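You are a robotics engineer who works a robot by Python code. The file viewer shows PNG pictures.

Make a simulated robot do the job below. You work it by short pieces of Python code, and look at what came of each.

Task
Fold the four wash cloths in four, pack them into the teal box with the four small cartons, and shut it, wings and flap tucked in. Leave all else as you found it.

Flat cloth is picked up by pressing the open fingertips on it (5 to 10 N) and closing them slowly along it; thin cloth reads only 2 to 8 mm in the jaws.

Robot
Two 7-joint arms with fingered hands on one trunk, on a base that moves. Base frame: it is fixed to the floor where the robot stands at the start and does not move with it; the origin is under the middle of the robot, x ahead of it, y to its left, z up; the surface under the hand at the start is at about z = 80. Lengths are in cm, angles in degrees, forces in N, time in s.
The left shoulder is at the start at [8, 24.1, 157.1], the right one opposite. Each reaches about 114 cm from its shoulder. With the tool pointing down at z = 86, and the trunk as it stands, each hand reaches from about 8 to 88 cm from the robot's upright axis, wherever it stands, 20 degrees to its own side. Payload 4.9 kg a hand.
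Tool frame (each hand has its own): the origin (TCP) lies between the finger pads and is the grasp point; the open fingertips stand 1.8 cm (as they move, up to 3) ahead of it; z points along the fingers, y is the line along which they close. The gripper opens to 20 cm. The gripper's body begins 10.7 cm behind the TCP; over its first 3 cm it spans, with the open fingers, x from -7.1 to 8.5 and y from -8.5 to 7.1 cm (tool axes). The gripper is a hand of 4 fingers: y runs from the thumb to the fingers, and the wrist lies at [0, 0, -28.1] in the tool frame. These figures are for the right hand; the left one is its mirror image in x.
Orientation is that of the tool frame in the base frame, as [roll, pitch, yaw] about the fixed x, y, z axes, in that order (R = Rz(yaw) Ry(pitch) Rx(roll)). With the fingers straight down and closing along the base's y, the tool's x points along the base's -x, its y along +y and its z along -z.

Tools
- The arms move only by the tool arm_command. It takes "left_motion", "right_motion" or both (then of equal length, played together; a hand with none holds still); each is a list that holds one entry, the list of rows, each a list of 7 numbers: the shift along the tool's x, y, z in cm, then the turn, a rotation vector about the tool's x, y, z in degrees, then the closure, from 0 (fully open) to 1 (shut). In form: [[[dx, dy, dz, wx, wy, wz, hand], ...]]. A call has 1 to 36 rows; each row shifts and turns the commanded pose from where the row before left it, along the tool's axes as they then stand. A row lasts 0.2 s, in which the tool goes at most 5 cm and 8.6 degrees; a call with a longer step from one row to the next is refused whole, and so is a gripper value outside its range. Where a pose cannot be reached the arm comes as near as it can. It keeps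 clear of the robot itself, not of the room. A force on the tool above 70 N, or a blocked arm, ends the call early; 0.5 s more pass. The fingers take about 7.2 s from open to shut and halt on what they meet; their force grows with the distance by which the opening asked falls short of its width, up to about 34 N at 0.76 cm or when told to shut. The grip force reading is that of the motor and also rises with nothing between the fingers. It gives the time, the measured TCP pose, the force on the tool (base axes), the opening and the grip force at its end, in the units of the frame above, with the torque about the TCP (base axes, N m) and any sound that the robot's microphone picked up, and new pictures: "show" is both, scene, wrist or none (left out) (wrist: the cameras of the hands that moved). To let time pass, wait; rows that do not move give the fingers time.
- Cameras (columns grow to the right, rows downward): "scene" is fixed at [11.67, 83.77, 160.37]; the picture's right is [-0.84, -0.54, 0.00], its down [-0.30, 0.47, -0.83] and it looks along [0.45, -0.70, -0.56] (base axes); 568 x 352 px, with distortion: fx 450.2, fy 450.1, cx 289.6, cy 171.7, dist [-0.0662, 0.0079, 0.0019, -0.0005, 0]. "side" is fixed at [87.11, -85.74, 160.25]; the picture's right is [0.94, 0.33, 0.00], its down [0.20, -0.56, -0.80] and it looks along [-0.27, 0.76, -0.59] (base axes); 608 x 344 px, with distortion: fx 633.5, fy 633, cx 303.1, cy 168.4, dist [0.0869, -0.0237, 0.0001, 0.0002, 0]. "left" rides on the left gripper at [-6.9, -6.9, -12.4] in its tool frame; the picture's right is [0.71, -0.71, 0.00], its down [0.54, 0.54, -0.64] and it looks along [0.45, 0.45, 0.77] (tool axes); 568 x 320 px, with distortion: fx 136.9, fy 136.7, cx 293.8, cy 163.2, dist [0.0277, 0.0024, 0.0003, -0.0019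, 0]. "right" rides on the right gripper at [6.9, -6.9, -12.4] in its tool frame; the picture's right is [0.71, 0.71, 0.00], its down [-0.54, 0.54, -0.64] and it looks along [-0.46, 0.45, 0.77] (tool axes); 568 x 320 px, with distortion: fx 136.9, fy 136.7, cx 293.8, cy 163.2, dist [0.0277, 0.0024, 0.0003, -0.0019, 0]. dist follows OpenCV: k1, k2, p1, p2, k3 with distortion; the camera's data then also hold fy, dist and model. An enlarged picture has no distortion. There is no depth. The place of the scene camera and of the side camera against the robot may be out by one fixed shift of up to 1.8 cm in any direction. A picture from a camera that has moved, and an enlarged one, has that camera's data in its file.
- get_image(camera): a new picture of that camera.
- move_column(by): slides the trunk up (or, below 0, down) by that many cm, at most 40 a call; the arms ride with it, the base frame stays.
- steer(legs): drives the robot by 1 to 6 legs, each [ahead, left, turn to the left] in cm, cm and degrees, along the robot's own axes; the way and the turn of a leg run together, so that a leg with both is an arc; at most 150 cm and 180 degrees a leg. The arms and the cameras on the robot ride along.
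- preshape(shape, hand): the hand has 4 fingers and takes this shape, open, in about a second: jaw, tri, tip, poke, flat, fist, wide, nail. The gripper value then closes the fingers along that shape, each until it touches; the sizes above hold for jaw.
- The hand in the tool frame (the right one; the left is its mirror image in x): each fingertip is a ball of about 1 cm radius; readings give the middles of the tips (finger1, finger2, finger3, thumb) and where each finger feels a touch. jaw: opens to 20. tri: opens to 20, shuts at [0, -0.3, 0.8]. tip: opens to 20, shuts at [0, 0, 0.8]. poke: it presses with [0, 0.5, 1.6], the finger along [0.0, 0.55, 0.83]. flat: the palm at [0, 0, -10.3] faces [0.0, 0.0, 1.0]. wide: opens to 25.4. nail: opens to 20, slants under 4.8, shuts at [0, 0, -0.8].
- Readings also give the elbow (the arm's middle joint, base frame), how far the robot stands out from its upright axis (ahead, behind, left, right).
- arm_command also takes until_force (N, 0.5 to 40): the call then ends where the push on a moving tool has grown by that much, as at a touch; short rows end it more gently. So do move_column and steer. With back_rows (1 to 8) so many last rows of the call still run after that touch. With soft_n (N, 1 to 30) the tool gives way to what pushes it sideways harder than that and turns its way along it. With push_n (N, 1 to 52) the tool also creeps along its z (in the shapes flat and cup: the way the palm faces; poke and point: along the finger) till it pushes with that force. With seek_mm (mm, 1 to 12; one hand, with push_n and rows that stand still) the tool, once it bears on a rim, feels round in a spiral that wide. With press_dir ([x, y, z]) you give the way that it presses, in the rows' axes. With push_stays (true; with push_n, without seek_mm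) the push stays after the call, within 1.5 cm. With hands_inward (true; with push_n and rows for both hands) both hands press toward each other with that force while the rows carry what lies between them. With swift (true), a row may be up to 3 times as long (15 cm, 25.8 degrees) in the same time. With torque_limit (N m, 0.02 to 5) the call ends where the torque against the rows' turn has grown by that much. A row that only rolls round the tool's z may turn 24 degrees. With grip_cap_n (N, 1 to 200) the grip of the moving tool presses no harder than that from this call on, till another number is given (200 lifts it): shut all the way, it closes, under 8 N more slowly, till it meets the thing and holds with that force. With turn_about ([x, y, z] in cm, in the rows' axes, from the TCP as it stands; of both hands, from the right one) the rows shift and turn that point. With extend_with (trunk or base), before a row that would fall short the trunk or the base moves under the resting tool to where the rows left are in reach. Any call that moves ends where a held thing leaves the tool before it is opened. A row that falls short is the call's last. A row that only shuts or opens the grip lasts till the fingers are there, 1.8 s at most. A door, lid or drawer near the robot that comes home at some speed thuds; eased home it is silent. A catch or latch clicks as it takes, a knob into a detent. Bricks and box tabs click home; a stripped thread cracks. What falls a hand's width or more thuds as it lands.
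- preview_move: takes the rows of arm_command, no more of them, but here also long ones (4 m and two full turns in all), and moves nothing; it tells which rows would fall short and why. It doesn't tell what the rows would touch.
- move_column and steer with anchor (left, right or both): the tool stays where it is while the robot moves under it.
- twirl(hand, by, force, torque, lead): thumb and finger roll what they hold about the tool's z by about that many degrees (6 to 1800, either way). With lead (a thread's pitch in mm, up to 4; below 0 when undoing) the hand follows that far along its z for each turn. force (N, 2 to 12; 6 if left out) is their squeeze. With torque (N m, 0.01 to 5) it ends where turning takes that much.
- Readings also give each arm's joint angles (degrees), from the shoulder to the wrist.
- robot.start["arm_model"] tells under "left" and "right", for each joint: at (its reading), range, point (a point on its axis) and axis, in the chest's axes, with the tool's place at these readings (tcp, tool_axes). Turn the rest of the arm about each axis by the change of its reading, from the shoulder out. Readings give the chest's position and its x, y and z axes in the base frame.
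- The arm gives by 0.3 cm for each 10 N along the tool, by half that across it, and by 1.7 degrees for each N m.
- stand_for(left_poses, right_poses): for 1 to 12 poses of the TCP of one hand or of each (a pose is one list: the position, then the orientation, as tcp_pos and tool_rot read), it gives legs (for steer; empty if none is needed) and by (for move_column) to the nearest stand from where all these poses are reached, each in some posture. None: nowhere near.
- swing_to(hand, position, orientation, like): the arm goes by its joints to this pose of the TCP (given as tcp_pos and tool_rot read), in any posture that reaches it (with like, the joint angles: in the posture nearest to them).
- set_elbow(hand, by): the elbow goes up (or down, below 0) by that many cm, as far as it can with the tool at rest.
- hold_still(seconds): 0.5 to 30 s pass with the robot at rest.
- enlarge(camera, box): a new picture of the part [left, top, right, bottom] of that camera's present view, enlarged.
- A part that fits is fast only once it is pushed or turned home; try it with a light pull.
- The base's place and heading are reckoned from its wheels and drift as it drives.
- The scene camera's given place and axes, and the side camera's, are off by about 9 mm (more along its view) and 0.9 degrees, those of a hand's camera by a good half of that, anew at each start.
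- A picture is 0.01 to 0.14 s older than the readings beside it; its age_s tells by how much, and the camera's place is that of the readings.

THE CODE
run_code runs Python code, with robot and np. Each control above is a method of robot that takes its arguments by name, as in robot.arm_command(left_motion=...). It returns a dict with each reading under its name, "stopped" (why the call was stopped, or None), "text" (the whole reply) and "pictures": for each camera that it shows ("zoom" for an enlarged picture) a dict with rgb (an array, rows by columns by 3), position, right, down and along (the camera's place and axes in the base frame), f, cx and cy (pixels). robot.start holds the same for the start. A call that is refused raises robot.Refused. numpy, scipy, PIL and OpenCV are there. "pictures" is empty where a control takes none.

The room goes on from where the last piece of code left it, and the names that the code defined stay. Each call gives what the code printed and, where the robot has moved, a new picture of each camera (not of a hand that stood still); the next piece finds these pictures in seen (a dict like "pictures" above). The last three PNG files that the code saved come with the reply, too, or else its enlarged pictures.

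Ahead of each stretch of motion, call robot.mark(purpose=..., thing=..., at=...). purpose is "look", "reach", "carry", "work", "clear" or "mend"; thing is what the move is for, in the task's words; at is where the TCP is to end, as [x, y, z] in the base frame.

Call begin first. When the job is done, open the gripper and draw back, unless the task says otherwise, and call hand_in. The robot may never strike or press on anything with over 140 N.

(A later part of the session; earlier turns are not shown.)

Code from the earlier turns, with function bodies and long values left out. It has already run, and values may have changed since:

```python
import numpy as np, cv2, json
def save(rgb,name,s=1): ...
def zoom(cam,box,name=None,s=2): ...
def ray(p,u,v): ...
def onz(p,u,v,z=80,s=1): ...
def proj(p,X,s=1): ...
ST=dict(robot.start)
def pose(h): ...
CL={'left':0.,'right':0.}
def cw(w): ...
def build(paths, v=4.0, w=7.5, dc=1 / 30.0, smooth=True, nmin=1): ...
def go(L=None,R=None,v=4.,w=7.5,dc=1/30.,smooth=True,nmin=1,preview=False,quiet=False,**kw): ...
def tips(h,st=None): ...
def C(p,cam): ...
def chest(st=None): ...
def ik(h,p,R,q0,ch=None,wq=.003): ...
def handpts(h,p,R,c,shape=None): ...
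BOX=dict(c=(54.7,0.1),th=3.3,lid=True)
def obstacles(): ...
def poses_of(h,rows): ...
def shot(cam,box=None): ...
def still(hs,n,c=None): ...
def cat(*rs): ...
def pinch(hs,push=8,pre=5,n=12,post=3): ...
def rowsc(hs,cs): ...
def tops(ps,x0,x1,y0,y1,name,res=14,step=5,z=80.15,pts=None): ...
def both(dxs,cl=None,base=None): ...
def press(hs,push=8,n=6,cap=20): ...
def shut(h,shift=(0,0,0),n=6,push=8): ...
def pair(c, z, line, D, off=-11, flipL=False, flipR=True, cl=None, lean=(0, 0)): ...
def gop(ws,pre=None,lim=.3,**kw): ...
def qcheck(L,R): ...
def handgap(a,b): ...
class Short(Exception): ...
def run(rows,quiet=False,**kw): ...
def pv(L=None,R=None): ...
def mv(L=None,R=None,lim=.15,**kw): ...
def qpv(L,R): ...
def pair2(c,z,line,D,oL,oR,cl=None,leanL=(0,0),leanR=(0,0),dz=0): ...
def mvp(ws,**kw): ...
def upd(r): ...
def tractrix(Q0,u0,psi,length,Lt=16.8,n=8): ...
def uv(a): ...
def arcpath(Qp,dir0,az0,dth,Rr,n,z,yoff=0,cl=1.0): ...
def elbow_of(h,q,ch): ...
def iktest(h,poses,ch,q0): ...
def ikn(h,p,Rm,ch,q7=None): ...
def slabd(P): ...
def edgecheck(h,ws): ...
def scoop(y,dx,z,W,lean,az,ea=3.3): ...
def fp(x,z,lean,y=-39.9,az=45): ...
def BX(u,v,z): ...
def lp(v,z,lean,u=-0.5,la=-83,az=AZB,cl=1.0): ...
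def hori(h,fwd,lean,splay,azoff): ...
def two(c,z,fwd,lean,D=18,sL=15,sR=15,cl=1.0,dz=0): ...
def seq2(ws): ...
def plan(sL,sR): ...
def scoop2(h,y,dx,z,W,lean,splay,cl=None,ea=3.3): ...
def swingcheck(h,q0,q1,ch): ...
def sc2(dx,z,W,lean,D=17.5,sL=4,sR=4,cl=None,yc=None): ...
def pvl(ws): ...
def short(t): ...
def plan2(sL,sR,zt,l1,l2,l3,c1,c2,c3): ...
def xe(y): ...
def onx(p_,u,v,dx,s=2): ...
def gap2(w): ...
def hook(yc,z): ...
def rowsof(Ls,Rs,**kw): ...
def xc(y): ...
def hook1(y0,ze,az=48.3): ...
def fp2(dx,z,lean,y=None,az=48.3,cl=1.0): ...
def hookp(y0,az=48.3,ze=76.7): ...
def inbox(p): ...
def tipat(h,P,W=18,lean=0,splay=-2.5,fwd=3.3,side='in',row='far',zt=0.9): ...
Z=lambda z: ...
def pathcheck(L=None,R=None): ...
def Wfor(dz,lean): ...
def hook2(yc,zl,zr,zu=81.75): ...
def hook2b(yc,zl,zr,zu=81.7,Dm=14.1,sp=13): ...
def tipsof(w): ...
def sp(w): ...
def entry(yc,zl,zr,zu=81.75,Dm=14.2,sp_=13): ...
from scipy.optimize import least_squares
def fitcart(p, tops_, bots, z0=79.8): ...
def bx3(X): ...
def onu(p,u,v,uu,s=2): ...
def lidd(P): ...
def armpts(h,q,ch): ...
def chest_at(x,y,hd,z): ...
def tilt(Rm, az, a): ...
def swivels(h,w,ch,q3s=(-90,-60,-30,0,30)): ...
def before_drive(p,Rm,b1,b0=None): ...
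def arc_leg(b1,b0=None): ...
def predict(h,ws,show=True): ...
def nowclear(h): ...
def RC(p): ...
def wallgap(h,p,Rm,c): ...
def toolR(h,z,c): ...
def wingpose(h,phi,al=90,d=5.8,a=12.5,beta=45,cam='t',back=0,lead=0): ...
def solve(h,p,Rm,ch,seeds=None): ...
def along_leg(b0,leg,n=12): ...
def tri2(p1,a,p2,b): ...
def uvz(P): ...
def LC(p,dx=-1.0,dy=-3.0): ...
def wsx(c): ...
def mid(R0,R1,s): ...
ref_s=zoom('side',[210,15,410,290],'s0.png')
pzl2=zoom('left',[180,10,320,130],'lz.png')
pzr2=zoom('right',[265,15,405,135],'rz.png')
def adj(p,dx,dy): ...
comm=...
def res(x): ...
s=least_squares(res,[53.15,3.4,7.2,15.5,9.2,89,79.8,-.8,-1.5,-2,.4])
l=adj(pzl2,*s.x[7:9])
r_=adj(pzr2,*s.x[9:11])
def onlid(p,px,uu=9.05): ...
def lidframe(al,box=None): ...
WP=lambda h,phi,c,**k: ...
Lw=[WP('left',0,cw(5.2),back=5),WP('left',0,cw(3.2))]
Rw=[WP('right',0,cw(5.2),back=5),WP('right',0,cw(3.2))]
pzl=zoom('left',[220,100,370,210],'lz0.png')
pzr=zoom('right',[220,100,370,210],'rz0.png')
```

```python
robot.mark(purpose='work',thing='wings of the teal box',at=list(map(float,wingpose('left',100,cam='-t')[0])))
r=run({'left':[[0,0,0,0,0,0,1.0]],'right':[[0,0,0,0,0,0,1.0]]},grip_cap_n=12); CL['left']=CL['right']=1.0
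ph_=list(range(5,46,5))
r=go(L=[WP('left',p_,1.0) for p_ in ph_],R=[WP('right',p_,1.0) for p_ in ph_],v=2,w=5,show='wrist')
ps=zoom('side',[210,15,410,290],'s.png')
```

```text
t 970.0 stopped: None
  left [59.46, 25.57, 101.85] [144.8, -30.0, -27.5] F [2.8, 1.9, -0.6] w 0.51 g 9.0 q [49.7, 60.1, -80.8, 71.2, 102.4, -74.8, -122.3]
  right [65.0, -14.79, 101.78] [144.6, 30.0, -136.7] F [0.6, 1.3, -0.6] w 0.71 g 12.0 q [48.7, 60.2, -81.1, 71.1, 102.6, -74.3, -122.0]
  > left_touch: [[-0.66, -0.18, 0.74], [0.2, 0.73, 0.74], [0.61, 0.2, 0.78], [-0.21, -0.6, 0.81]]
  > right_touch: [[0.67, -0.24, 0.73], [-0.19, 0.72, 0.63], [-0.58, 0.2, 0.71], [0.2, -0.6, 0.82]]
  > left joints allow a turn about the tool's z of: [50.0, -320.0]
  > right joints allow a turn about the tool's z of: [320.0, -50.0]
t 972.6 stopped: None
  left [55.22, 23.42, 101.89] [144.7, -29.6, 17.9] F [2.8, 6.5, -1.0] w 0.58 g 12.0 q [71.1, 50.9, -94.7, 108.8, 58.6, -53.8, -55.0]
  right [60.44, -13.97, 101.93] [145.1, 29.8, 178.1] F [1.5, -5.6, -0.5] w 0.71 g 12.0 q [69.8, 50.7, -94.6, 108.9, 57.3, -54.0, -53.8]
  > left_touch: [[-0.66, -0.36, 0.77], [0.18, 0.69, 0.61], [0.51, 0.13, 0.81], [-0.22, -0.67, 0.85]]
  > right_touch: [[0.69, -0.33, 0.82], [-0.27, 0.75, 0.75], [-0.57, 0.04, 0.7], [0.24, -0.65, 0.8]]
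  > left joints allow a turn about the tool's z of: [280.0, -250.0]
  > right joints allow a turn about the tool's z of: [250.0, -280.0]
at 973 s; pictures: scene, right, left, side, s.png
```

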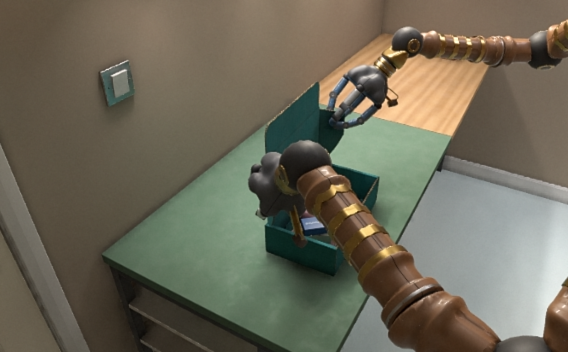

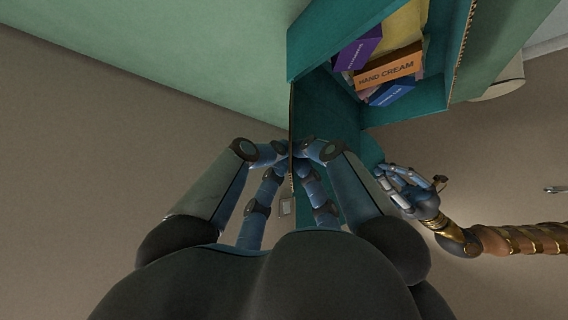

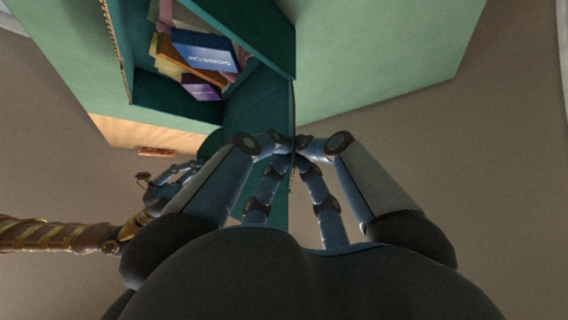

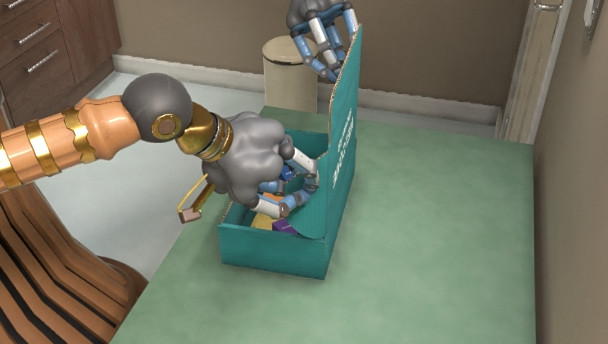

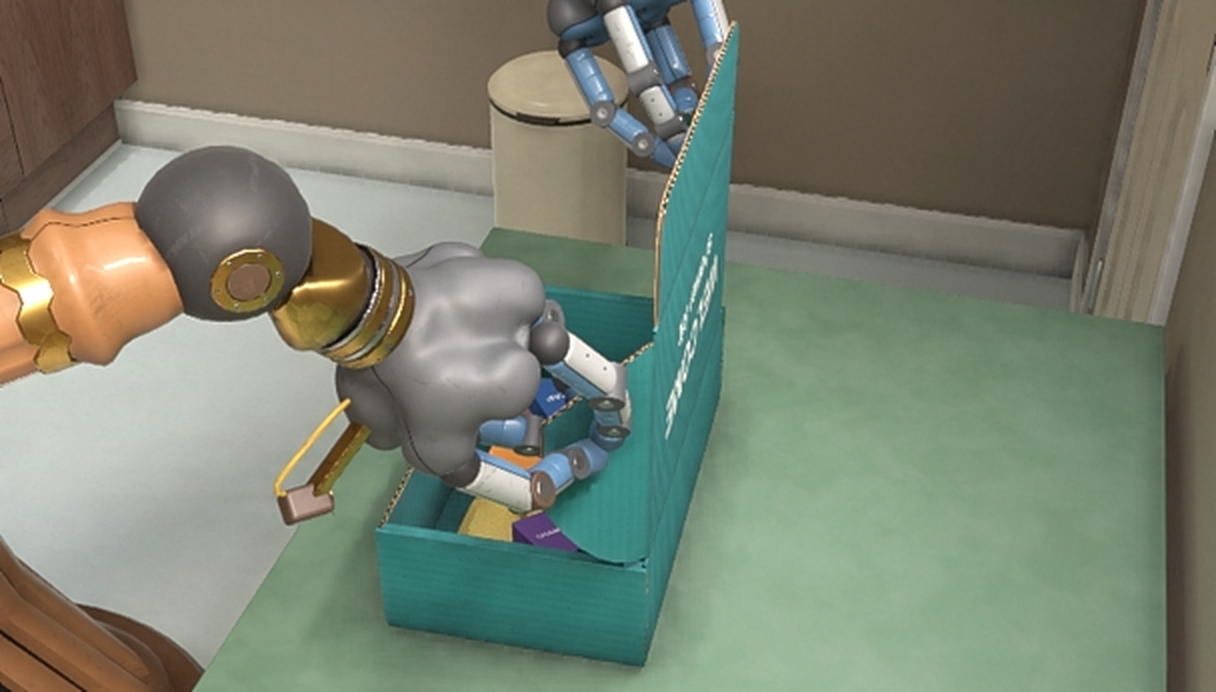

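```python
pzl=zoom('left',[100,0,330,200],'lz.png'); pzr=zoom('right',[260,0,490,200],'rz.png'); ps2=zoom('side',[210,190,370,290],'s.png')
print(r['left_wrist_torque'],r['right_wrist_torque'])
```

```text
[-0.4, 0.83, -0.71] [0.08, 0.23, 0.17]
at 973 s; pictures: lz.png, rz.png, s.png
```

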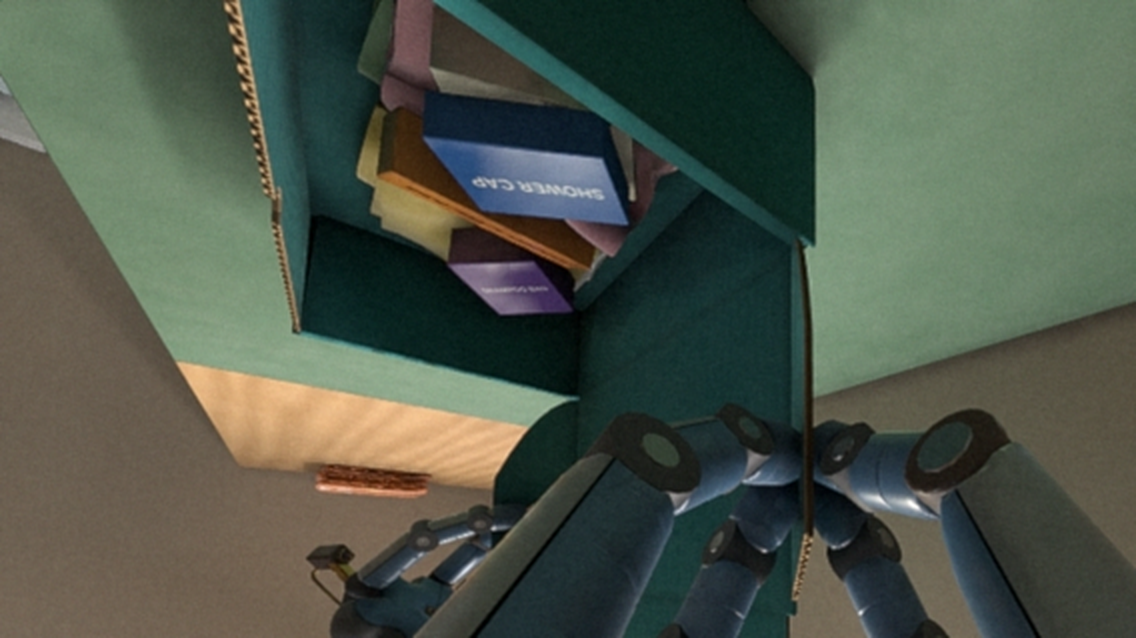

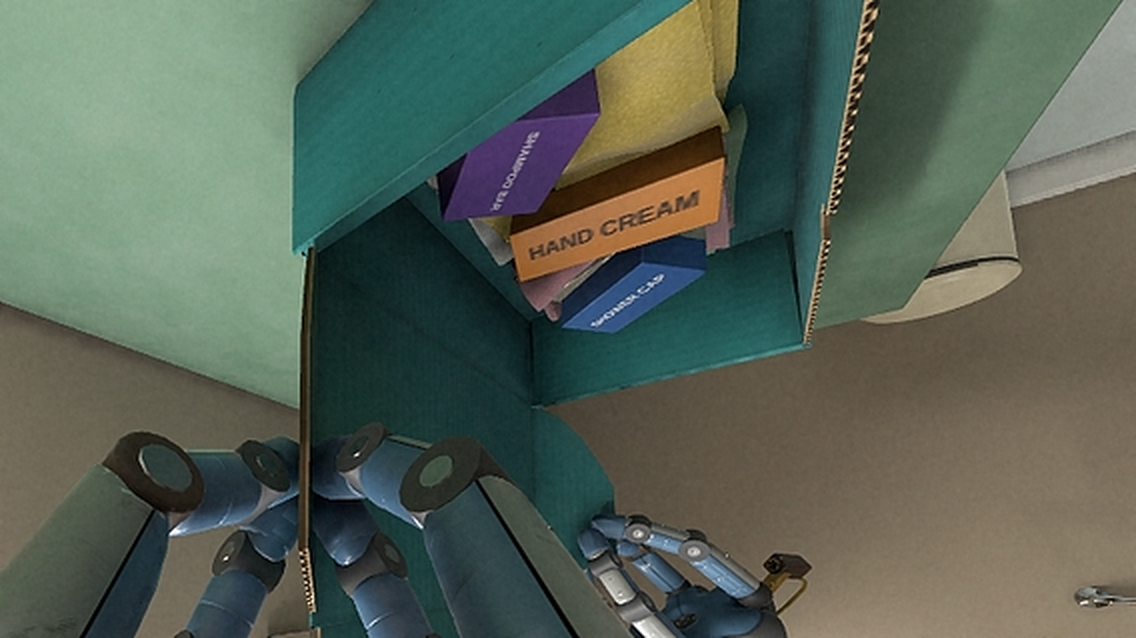

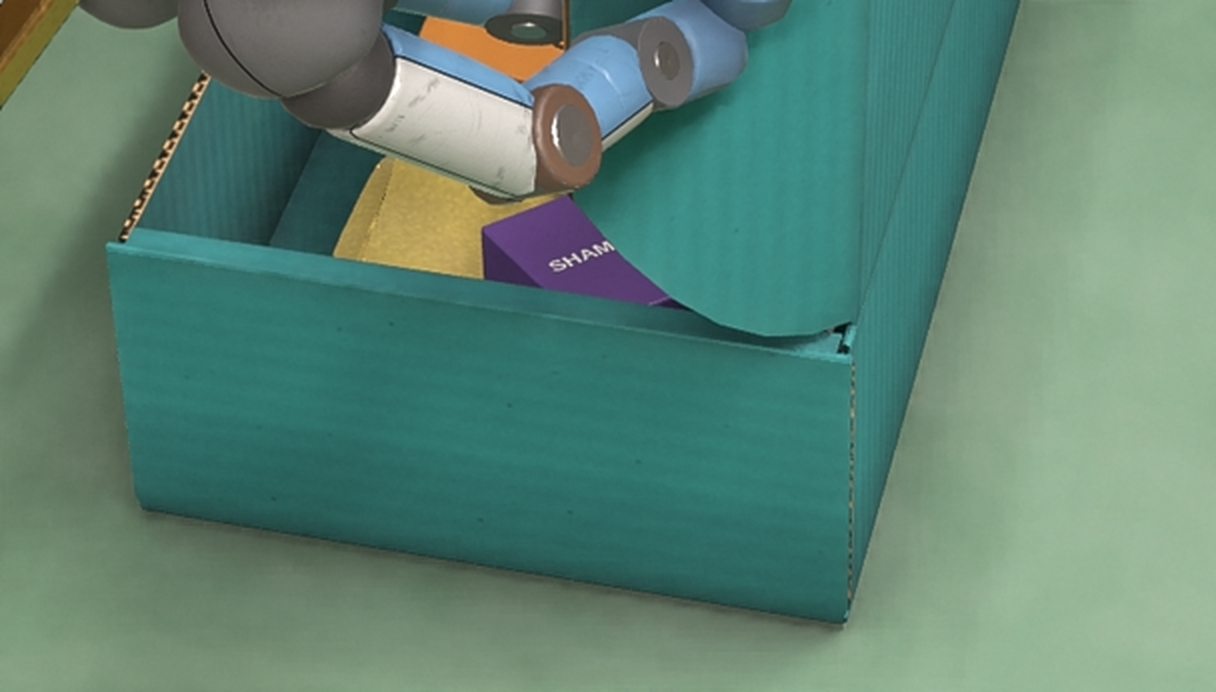

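```python
LA=lambda p:adj(p,0.37,-1.03); RA=lambda p:adj(p,-1.15,1.36)
Wv,Du,zt,zb=15.78,9.22,88.69,79.86
def fitbox(obs,x0=None):
    def res(x):
        o=[]
        for p,(u,v,z),px in obs: o+=list(proj(p,np.array([*(x[:2]+u*uv(x[2])+v*uv(x[2]+90)),z]),2)[0]-px)
        return np.array(o)
    s=least_squares(res,x0 or [*BOX['c'],BOX['th']]); print('box',np.round(s.x,2),'res',np.round(s.fun)); return s.x
l,r_=LA(pzl),RA(pzr)
x=fitbox([(l,(Du,Wv,zb),(814,80)),(l,(Du,Wv,zt),(815,245)),(l,(-Du,-Wv,zt),(297,332)),(l,(-Du+.5,-Wv+1.1,zb+.3),(314,215)),(r_,(Du,-Wv,zb),(296,87)),(r_,(Du,-Wv,zt),(293,251)),(r_,(-Du,Wv,zt),(808,347)),(r_,(-Du+.5,Wv-1.1,zb+.3),(788,230))])
BOX['c']=tuple(x[:2]); BOX['th']=float(x[2])
for n,p,px,z in (('L corner',l,(808,535),103.2),('L root',l,(795,600),105.9),('R corner',r_,(303,550),103.2),('R root',r_,(312,610),105.9)): print(n,uvz(onz(p,*px,z,2)))
for h in('left','right'): print(h,uvz(tips(h).mean(0)))
```

```text
box [52.66  3.88  7.33] res [ 8.  4.  6.  2.  4. -1. 10. -5.  2. -8.  5. -5.  5. -4.  3. -7.]
L corner [3.9, 20.1, 103.2]
L root [8.6, 14.8, 105.9]
R corner [10.8, -13.8, 103.2]
R root [8.4, -15.6, 105.9]
left [5.4, 18.7, 101.3]
right [5.8, -18.4, 101.4]
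at 973 s; pictures: none, as the robot has not moved
```

```python
ss=C(ps,'side')
for a,b,z in (((661,670),(644,664),79.86),((402,628),(386,623),79.86),((396,532),(379,526),88.7)): print(np.round(onz(ss,*b,z,2)-onz(ss,*a,z,2),2))
BOX['c']=(52.35,3.98); BOX['th']=7.8
for h in('left','right'): print(h,uvz(tips(h).mean(0)))
ph_=list(range(42,103,5))
mk=lambda h:[WP(h,p_,1.0,d=5.4,lead=8*(102-p_)/60) for p_ in ph_]
print(gap2([mk('left')[-1],mk('right')[-1]]),pv(L=mk('left'),R=mk('right')))
r=go(L=mk('left'),R=mk('right'),v=2,w=5,show='wrist')
ps=zoom('side',[210,15,410,290],'s.png')
```

```text
[-1.26  0.14  0.  ]
[-1.26  0.07  0.  ]
[-1.33  0.17  0.  ]
left [5.8, 18.5, 101.3]
right [5.9, -18.6, 101.4]
6.5 True
t 975.6 stopped: None
  left [53.75, 17.2, 101.95] [144.4, -29.8, 75.0] F [2.8, 5.3, 0.9] w 0.58 g 11.3 q [51.5, 22.7, -84.6, 118.0, -11.1, -89.2, 3.7]
  right [57.35, -8.32, 101.95] [144.1, 29.8, 120.7] F [-0.9, -4.8, 1.8] w 0.71 g 12.0 q [49.5, 23.2, -84.2, 117.4, -11.3, -89.3, 4.8]
  > left_touch: [[-0.74, -0.38, 0.71], [0.36, 0.62, 0.68], [0.66, 0.14, 0.84], [-0.02, -0.59, 0.8]]
  > right_touch: [[0.73, -0.36, 0.73], [-0.36, 0.51, 0.58], [-0.68, 0.11, 0.87], [0.23, -0.58, 0.77]]
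  > left joints allow a turn about the tool's z of: [270.0, -180.0]
  > right joints allow a turn about the tool's z of: [180.0, -270.0]
at 976 s; pictures: scene, right, left, side, s.png
```

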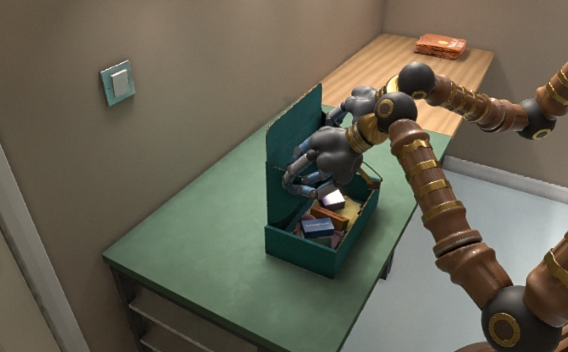

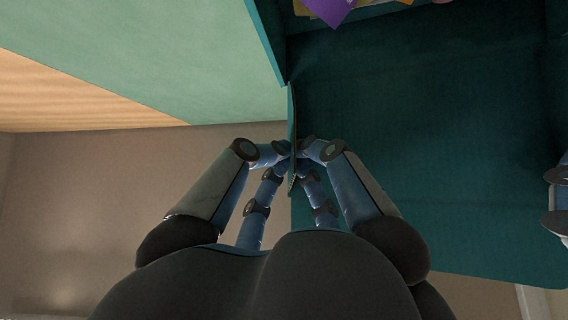

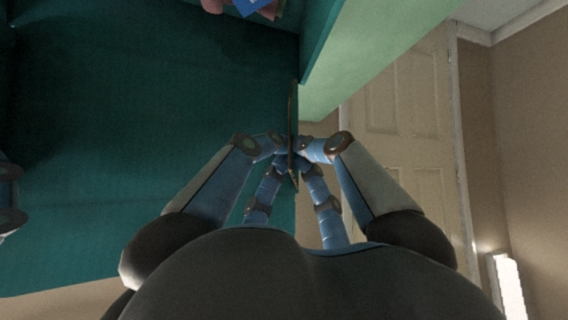

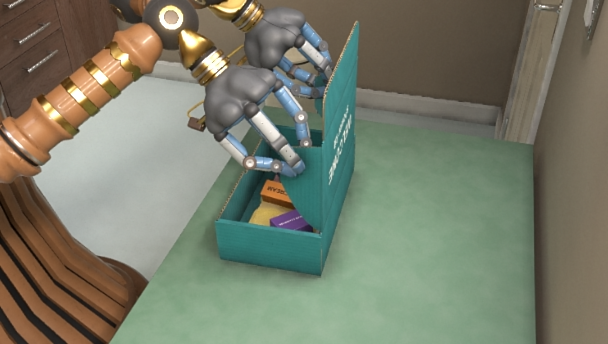

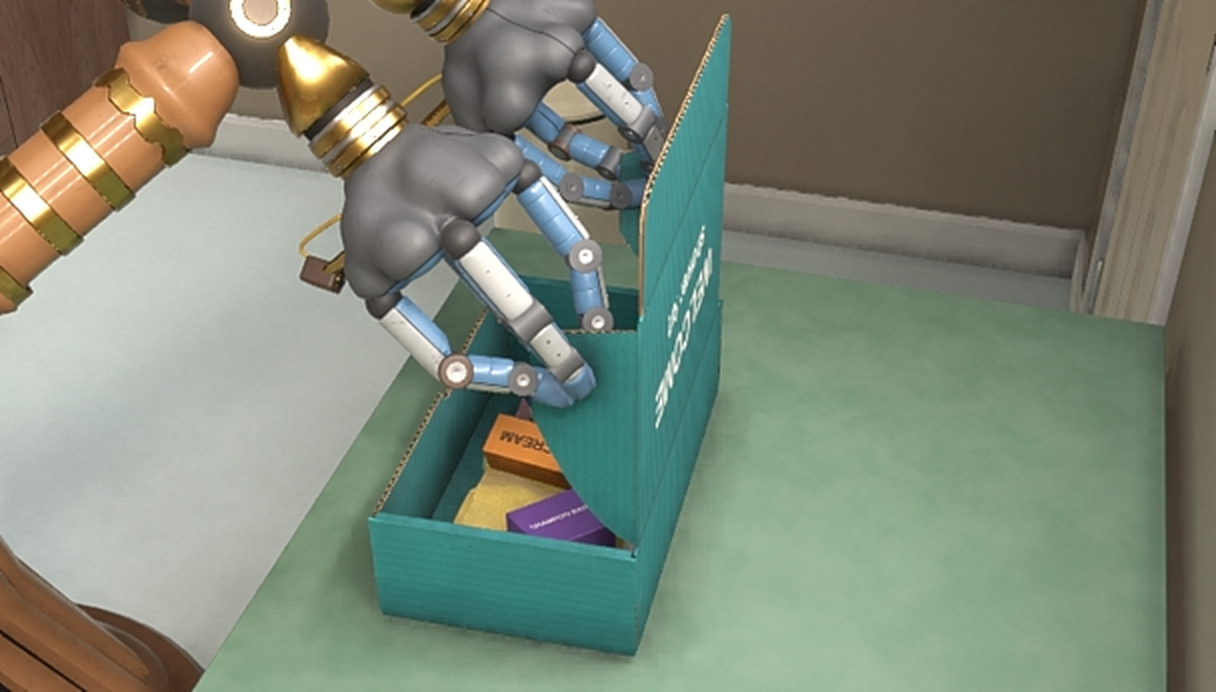

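```python
pzl0=zoom('left',[230,50,360,210],'lz0.png'); pzr0=zoom('right',[230,50,360,210],'rz0.png')
c7=cw(7.0)
r=run({'left':[[0,0,0,0,0,0,c7]]*2,'right':[[0,0,0,0,0,0,c7]]*2},show='wrist'); CL['left']=CL['right']=c7
pzl=zoom('left',[230,50,360,210],'lz.png'); pzr=zoom('right',[230,50,360,210],'rz.png'); ps=zoom('side',[210,15,410,290],'s.png')
```

```text
t 978.6 stopped: None
  left [53.69, 16.92, 101.94] [144.5, -29.9, 74.5] F [2.7, 1.7, 0.8] w 6.7 g 0.0 q [51.2, 22.7, -84.6, 117.9, -11.0, -89.2, 3.5]
  right [57.18, -8.09, 101.92] [144.3, 29.9, 120.9] F [-1.1, -1.7, 0.5] w 6.87 g 0.1 q [48.9, 23.2, -83.9, 117.3, -11.4, -89.6, 5.0]
  > left_touch: [-, -, -, [0.23, -3.85, 1.38]]
  > right_touch: [-, -, -, [0.71, -3.73, 0.69]]
  > left joints allow a turn about the tool's z of: [270.0, -180.0]
  > right joints allow a turn about the tool's z of: [180.0, -270.0]
at 979 s; pictures: scene, right, left, side, lz.png, rz.png, s.png
```

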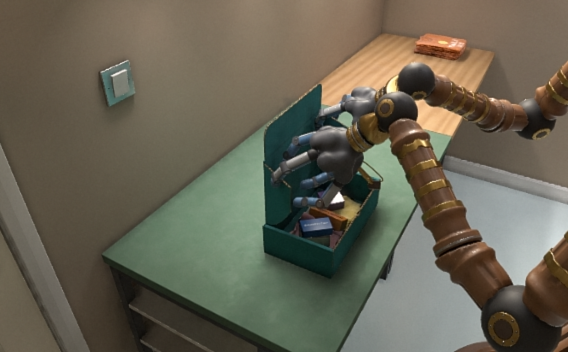

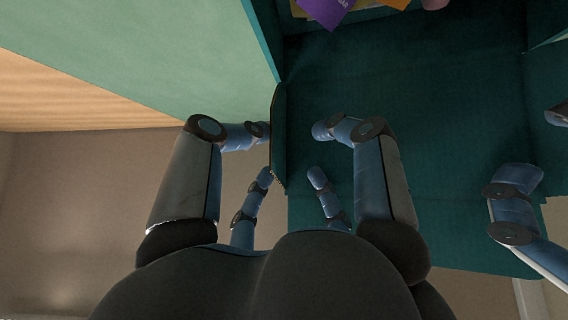

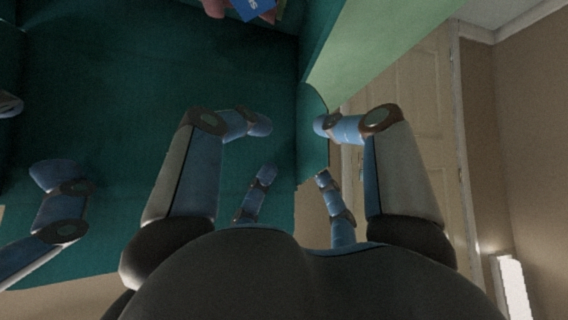

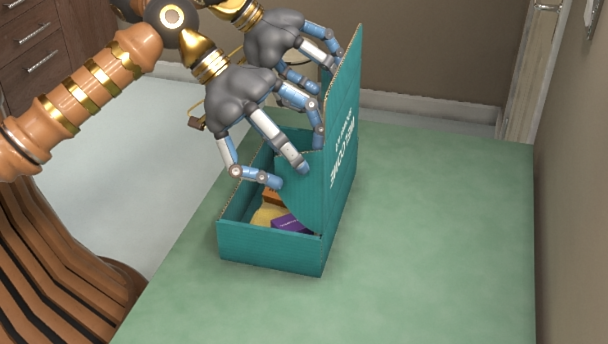

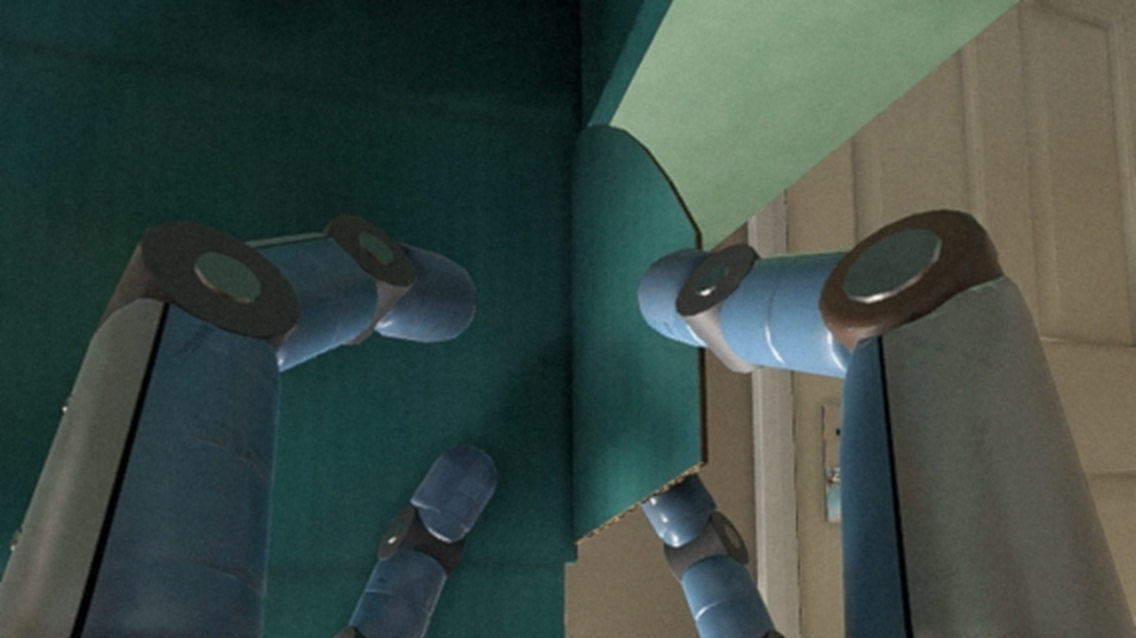

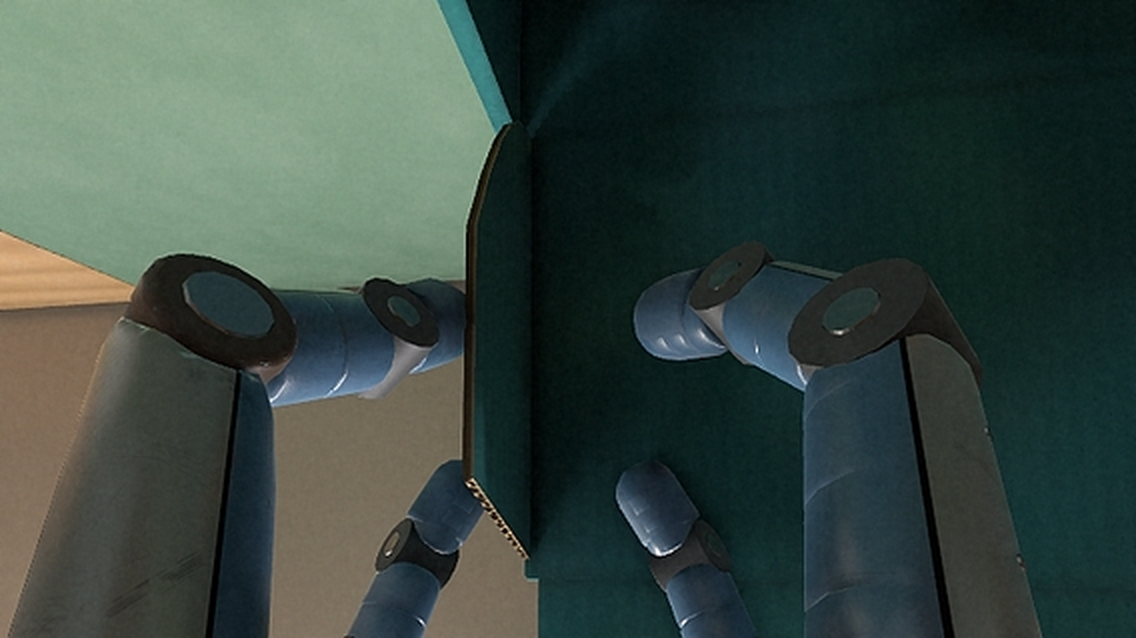

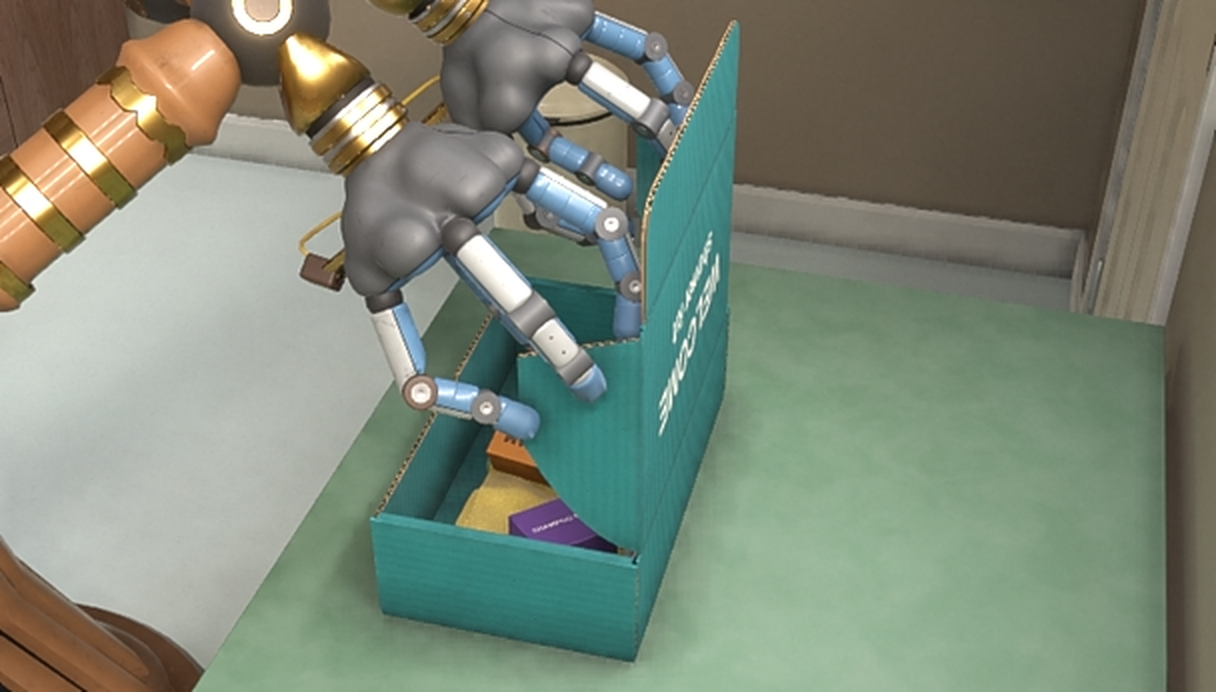

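```python
ss=C(ps,'side')
d_=np.mean([onz(ss,*b,z,2)-onz(ss,*a,z,2) for a,b,z in (((661,670),(634,659),79.86),((402,628),(382,613),79.86),((396,532),(371,519),88.7))],0); print('shift',d_)
for a,b,z in (((661,670),(634,659),79.86),((402,628),(382,613),79.86),((396,532),(371,519),88.7)): print(np.round(onz(ss,*b,z,2)-onz(ss,*a,z,2),2))
BOX['c']=(53.35+d_[0]*0.95,4.12+d_[1]*0.5); BOX['th']=7.8; print(BOX)
def onplane(p,px,P0,n):
    o,d=ray(p,(px[0]+.5)/2-.5,(px[1]+.5)/2-.5); return o+d*((P0-o)@n)/(d@n)
H,A,N,V=lidframe(90)
def wingang(h,p,root,corner,al=90):
    H,A,N,V=lidframe(al); s=1 if h=='left' else -1
    Rr=onplane(p,root,H,N); o,d=ray(p,(corner[0]+.5)/2-.5,(corner[1]+.5)/2-.5)
    C0=Rr-2.7*A; best=min(np.arange(0,160,.5),key=lambda f:np.linalg.norm(np.cross(C0+8.2*(np.cos(np.radians(f))*s*V+np.sin(np.radians(f))*N)-o,d)))
    return uvz(Rr),best
print(wingang('left',LA(pzl),(575,545),(703,463)),wingang('right',RA(pzr),(530,560),(467,481)))
print(wingang('left',LA(pzl0),(575,545),(703,463)) if 0 else '')
print('rim inner back', uvz(onz(LA(pzl),581,131,zt,2)), uvz(onz(RA(pzr),521,122,zt,2)))
def flappose(h,psi,tl,al=90,d=6.2,vv=0,back=0,cam='-v'):
    H,A,N,V=lidframe(al); f=np.radians(psi); g=np.radians(tl)
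    P=H+17.9*A+d*(np.cos(f)*A+np.sin(f)*N)+vv*V; z=-(np.cos(g)*A+np.sin(g)*N); m=np.sin(g)*A-np.cos(g)*N
    return P-(0.8+back)*z,toolR(h,z,{'-v':-V,'v':V,'m':m,'-m':-m}[cam])
ch=chest()
for cam in ('-v','-m','m','v'):
    q=np.array(ST['right_joint angles'],float); R0_=pose('right')[1]; p0=pose('right')[0]; P1,R1=flappose('right',0,25,cam=cam,back=6)
    for s_ in np.linspace(0,1,8): q,e,el=ik('right',p0+(P1-p0)*s_,mid(R0_,R1,s_),q,ch)
    out=[]
    for psi in range(0,136,5):
        q,e,el=ik('right',*flappose('right',psi,np.interp(psi,[0,90,135],[25,92,100]),cam=cam),q,ch)
        if psi in(0,45,90,135): out.append((psi,np.round(q).astype(int).tolist(),round(float(e),1)))
    print(cam,round(np.degrees((R0_.inv()*R1).magnitude())),out)
```

```text
shift [-2.05  0.62  0.  ]
[-2.05  0.36  0.  ]
[-1.96  0.88  0.  ]
[-2.14  0.63  0.  ]
{'c': (np.float64(51.40362998056567), np.float64(4.431425342673746)), 'th': 7.8, 'lid': True}
([9.0, 13.6, 105.7], np.float64(81.5)) ([9.0, -15.2, 105.9], np.float64(94.5))

rim inner back [10.0, 14.1, 88.7] [8.8, -15.5, 88.7]
-v 102 [(0, [23, 65, -77, 101, 43, -97, -68], 0.0), (45, [31, 60, -101, 120, 0, -93, -50], 0.0), (90, [29, 55, -123, 106, -45, -95, -29], 0.0), (135, [24, 52, -125, 92, -53, -95, -20], 0.0)]
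-m 24 [(0, [14, 49, -57, 101, 25, -108, 6], 0.0), (45, [33, 34, -85, 120, -15, -89, 12], 0.0), (90, [47, 32, -115, 106, -63, -73, 45], 0.0), (135, [41, 32, -114, 92, -75, -73, 59], 0.0)]
m 170 [(0, [-46, 38, 29, 101, -26, -107, 139], 0.0), (45, [-56, 10, 26, 120, -30, -75, 157], 0.0), (90, [62, -38, -64, 106, -65, 5, 166], 0.0), (135, [76, -43, -61, 92, -58, 29, 154], 0.0)]
v 82 [(0, [14, 49, -57, 101, 25, -108, 96], 0.0), (45, [33, 34, -85, 120, -15, -89, 102], 0.0), (90, [47, 32, -115, 106, -63, -73, 135], 0.0), (135, [41, 32, -114, 92, -75, -73, 149], 0.0)]
at 979 s; pictures: none, as the robot has not moved
```

```python
BOX['c']=(51.7,3.8); BOX['th']=7.8
def pushpose(h,phi,gap=0,al=90,d=6.3,a=10.6,gam=None,el=20):
    H,A,N,V=lidframe(al); s=1 if h=='left' else -1; f=np.radians(phi)
    e=np.cos(f)*s*V+np.sin(f)*N; m=np.sin(f)*s*V-np.cos(f)*N
    g=np.radians(np.interp(phi,[80,125],[15,33]) if gam is None else gam); E=np.radians(el)
    z=-(np.cos(E)*(np.cos(g)*s*V+np.sin(g)*N)+np.sin(E)*A)
    Rm=toolR(h,z,-A); T=Rm.apply([[1.41,0,0],[0,1.41,0],[-1.41,0,0],[0,-1.41,0]])
    P=H+s*14.15*V+a*A+d*e+(1.2+gap-(T@m).min())*m
    return P-0.8*z,Rm
def backp(h,b):
    p,Rm=pose(h); return p-b*Rm.apply([0,0,1]),Rm
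PF,RF=flappose('right',0,25,cam='-m',back=0); PFa=PF+np.array([0,0,5.5])+BX(-0.6,0,0)-BX(0,0,0)
PLw,RLw=pushpose('left',81,gap=4)
pL,rL=backp('left',7.5); pR,rR=backp('right',7.5); print(uvz(pL),uvz(pR),uvz(PLw),uvz(PFa))
Lw=[(pL,rL,c7),(BX(-4,19,108),mid(rL,RLw,.3),cw(4.5)),(BX(-1.5,23,103.5),mid(rL,RLw,.75),cw(2)),(PLw,RLw,1.0)]
Rw=[(pR,rR,c7),(BX(-0.5,-7,115.5),mid(rR,RF,.5),cw(6.3)),(BX(4,-1.5,120.3),RF,cw(5.6)),(PFa+[0,0,1],RF,cw(5.2))]
def cardpts(al=90,phiL=81,phiR=81,psi=0):
    H,A,N,V=lidframe(al); P=[]
    for a in np.arange(0,18,.7):
        for v in np.arange(-14,14.1,.7): P.append(H+a*A+v*V)
    f=np.radians(psi)
    for d in np.arange(0,8.1,.7):
        for v in np.arange(-13.6,13.7,.68): P.append(H+17.9*A+d*(np.cos(f)*A+np.sin(f)*N)+v*V)
    for s,ph in((1,phiL),(-1,phiR)):
        f=np.radians(ph); e=np.cos(f)*s*V+np.sin(f)*N
        for d in np.arange(0,8.3,.68):
            for a in np.linspace(np.interp(d,[0,1.4,4.7,6.7,8.3],[.5,.5,2.6,4.9,8]),17.1-d*.33,18): P.append(H+s*14.15*V+a*A+d*e)
    return np.array(P)
def wallpts():
    P=[]
    for z in np.arange(80,88.8,.87):
        for v in np.arange(-15.7,15.8,.8): P+=[BX(-9.1,v,z),BX(9.1,v,z)]
        for u in np.arange(-9.1,9.2,.8): P+=[BX(u,s*v,z) for s in(1,-1) for v in(14.6,15.7)]
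    return np.array(P)
from scipy.spatial import cKDTree
def clear2(L=None,R=None,pts=None,arm=False):
    paths={k:v for k,v in(('left',L),('right',R)) if v}; rows=build(paths,1.5,4,1,False); tr=cKDTree(pts); out={}; Hs={}
    for h in rows:
        Hs[h]=[handpts(h,*q) for q in poses_of(h,rows[h])]; out[h]=np.round([ (tr.query(P[:,:3])[0]-P[:,3]).min() for P in Hs[h]],1); print(h,out[h])
    if len(rows)==2: print('gap',round(min((np.linalg.norm(a[:,None,:3]-b[None,:,:3],axis=2)-a[:,3,None]-b[None,:,3]).min() for a,b in zip(Hs['left'],Hs['right'])),1))
    return out
o=clear2(Lw,Rw,np.r_[cardpts(),wallpts()]); print(pv(L=Lw,R=Rw))
```

```text
[-1.5, 11.7, 107.2] [-1.4, -11.4, 107.2] [3.5, 21.7, 99.7] [8.1, -0.0, 119.1]
left [-0.5  0.5  1.5  2.6  3.7  3.8  4.   4.4  4.9  5.   5.4  5.9  5.7  5.6  5.3  5.1  5.   4.9  4.9  5.   5.1  5.3  5.   4.7  4.4  4.2  4.1  4.1]
right [-0.5  0.5  1.5  2.6  3.7  4.3  5.1  5.4  5.3  5.3  5.5  5.6  5.4  5.2  5.1  5.   4.9  5.   5.   5.2  5.3  5.6  5.5  5.3  5.2  4.9  4.3  3.8]
gap 4.1
True
at 979 s; pictures: scene, side
```

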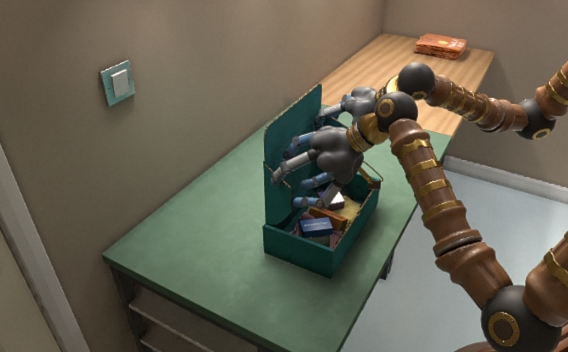

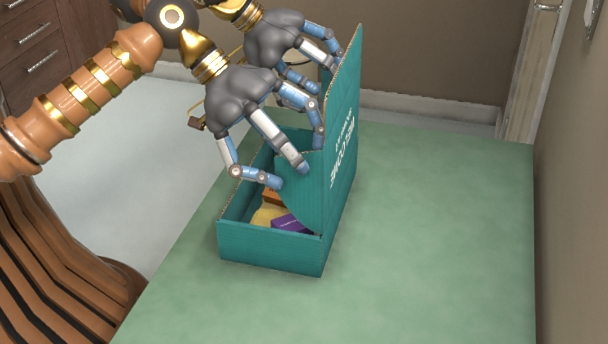

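```python
H,A,N,V=lidframe(90)
Lw[0]=(pL+0.8*V,rL,c7); Rw[0]=(pR-1.5*V,rR,c7)
robot.mark(purpose='reach',thing='flap of the teal box',at=list(map(float,PF)))
r=go(L=Lw,R=Rw,v=[2,3.5,3.5,2.5],show='wrist')
ps=zoom('side',[210,15,410,290],'s.png'); pc=zoom('scene',[220,70,400,280],'c.png'); pzr=zoom('right',[150,20,440,240],'rz.png')
```

```text
t 984.1 stopped: None
  left [52.32, 25.83, 99.59] [117.4, -41.6, 4.2] F [1.8, 2.7, 0.8] w 0.0 g 2.7 q [50.4, 87.6, -142.5, 82.5, 32.3, 46.7, -9.7]
  right [59.69, 4.97, 120.06] [161.7, 17.4, 139.9] F [-0.7, 0.1, 0.7] w 5.3 g 0.0 q [22.1, 68.1, -72.0, 104.6, 46.7, -103.5, 22.6]
  > left joints allow a turn about the tool's z of: [220.0, -180.0]
  > right joints allow a turn about the tool's z of: [160.0, -210.0]
at 984 s; pictures: scene, right, left, side, s.png, c.png, rz.png
```

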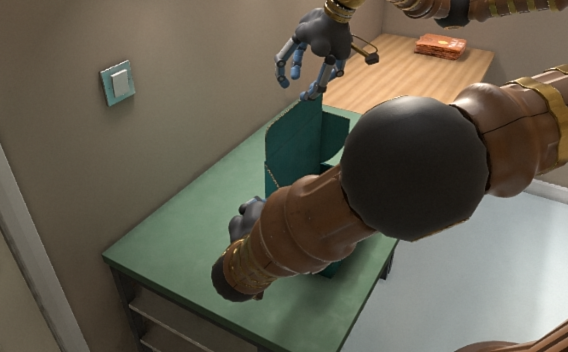

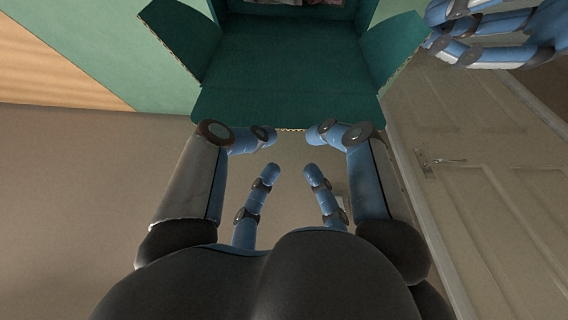

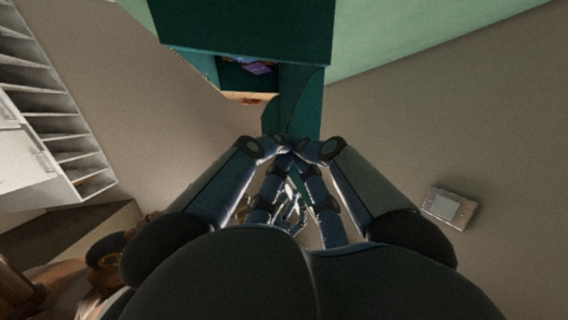

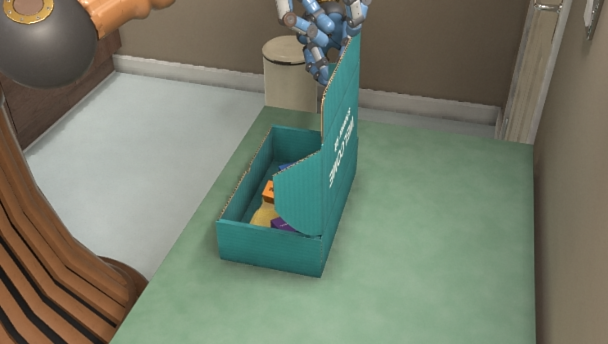

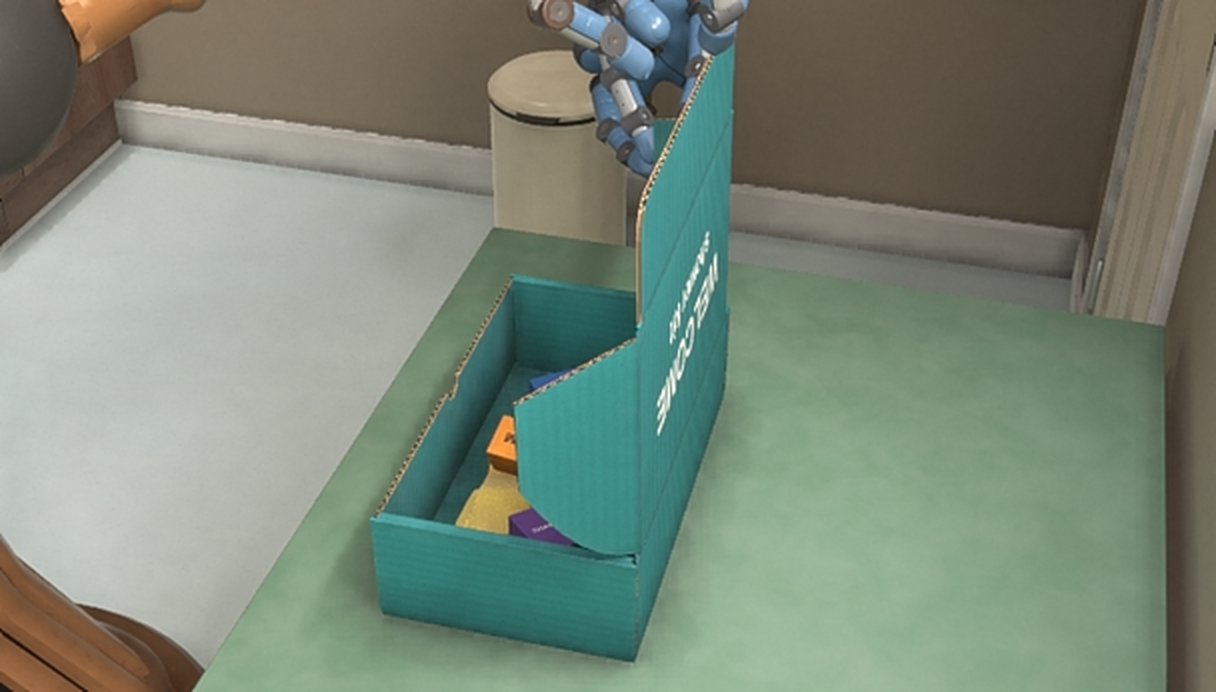

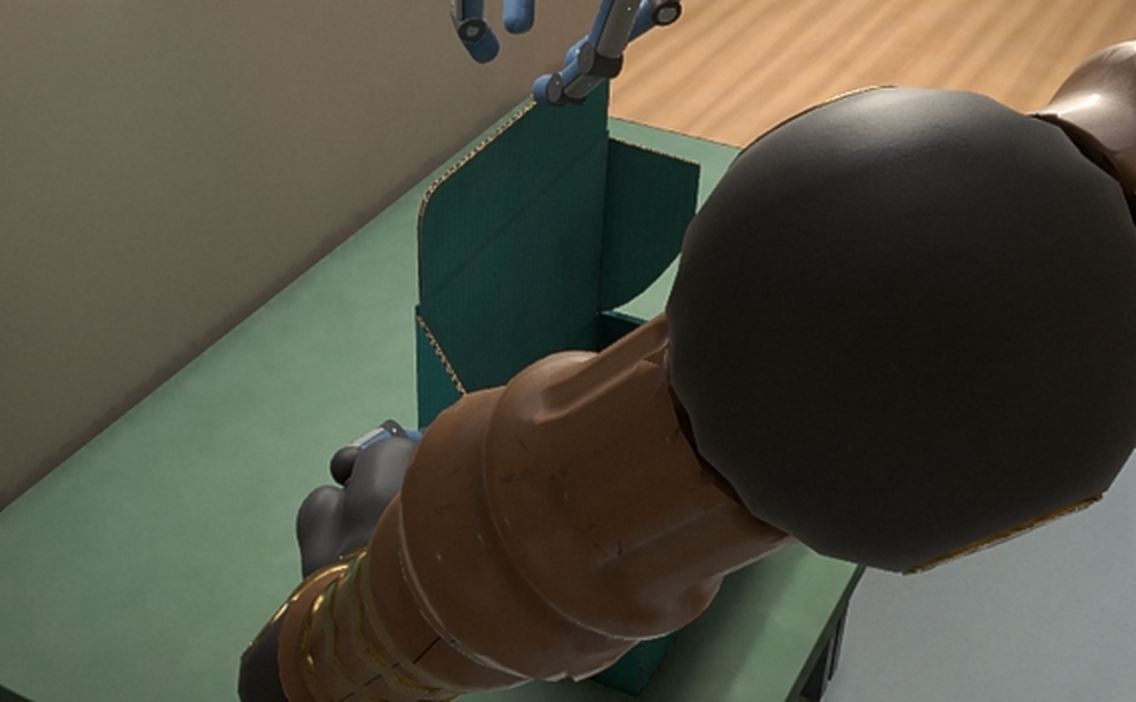

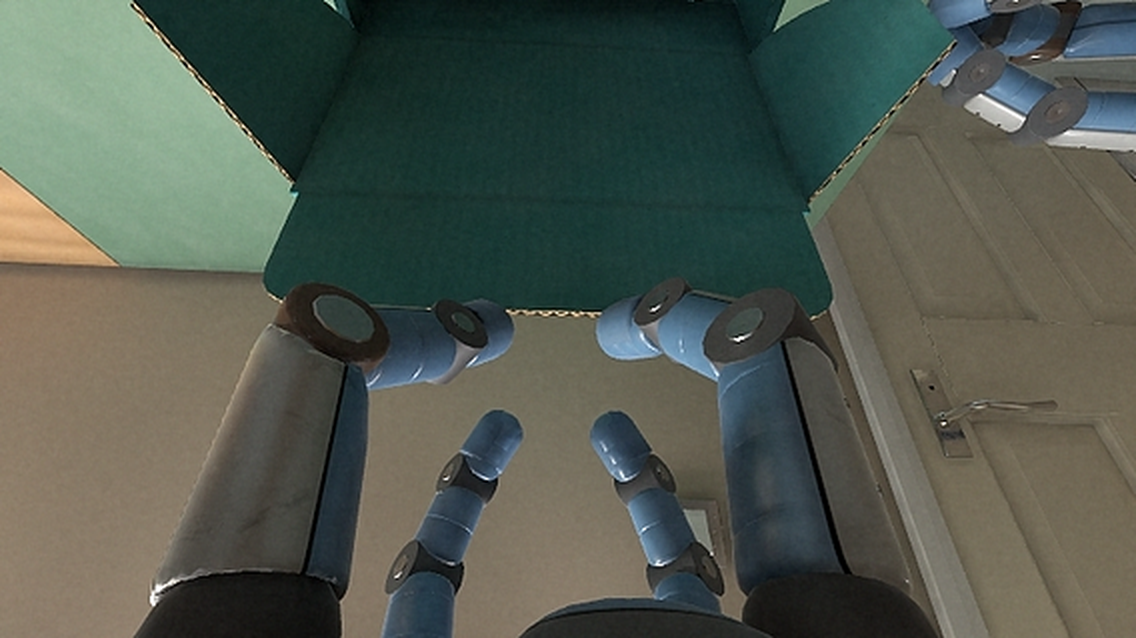

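```python
pzl=zoom('left',[145,10,350,140],'lz.png')
ss=C(ps,'side'); s0=C(ref_s,'side')
save(ref_s['rgb'],'s0.png',2)
```

```text
at 984 s; pictures: lz.png, s0.png
```

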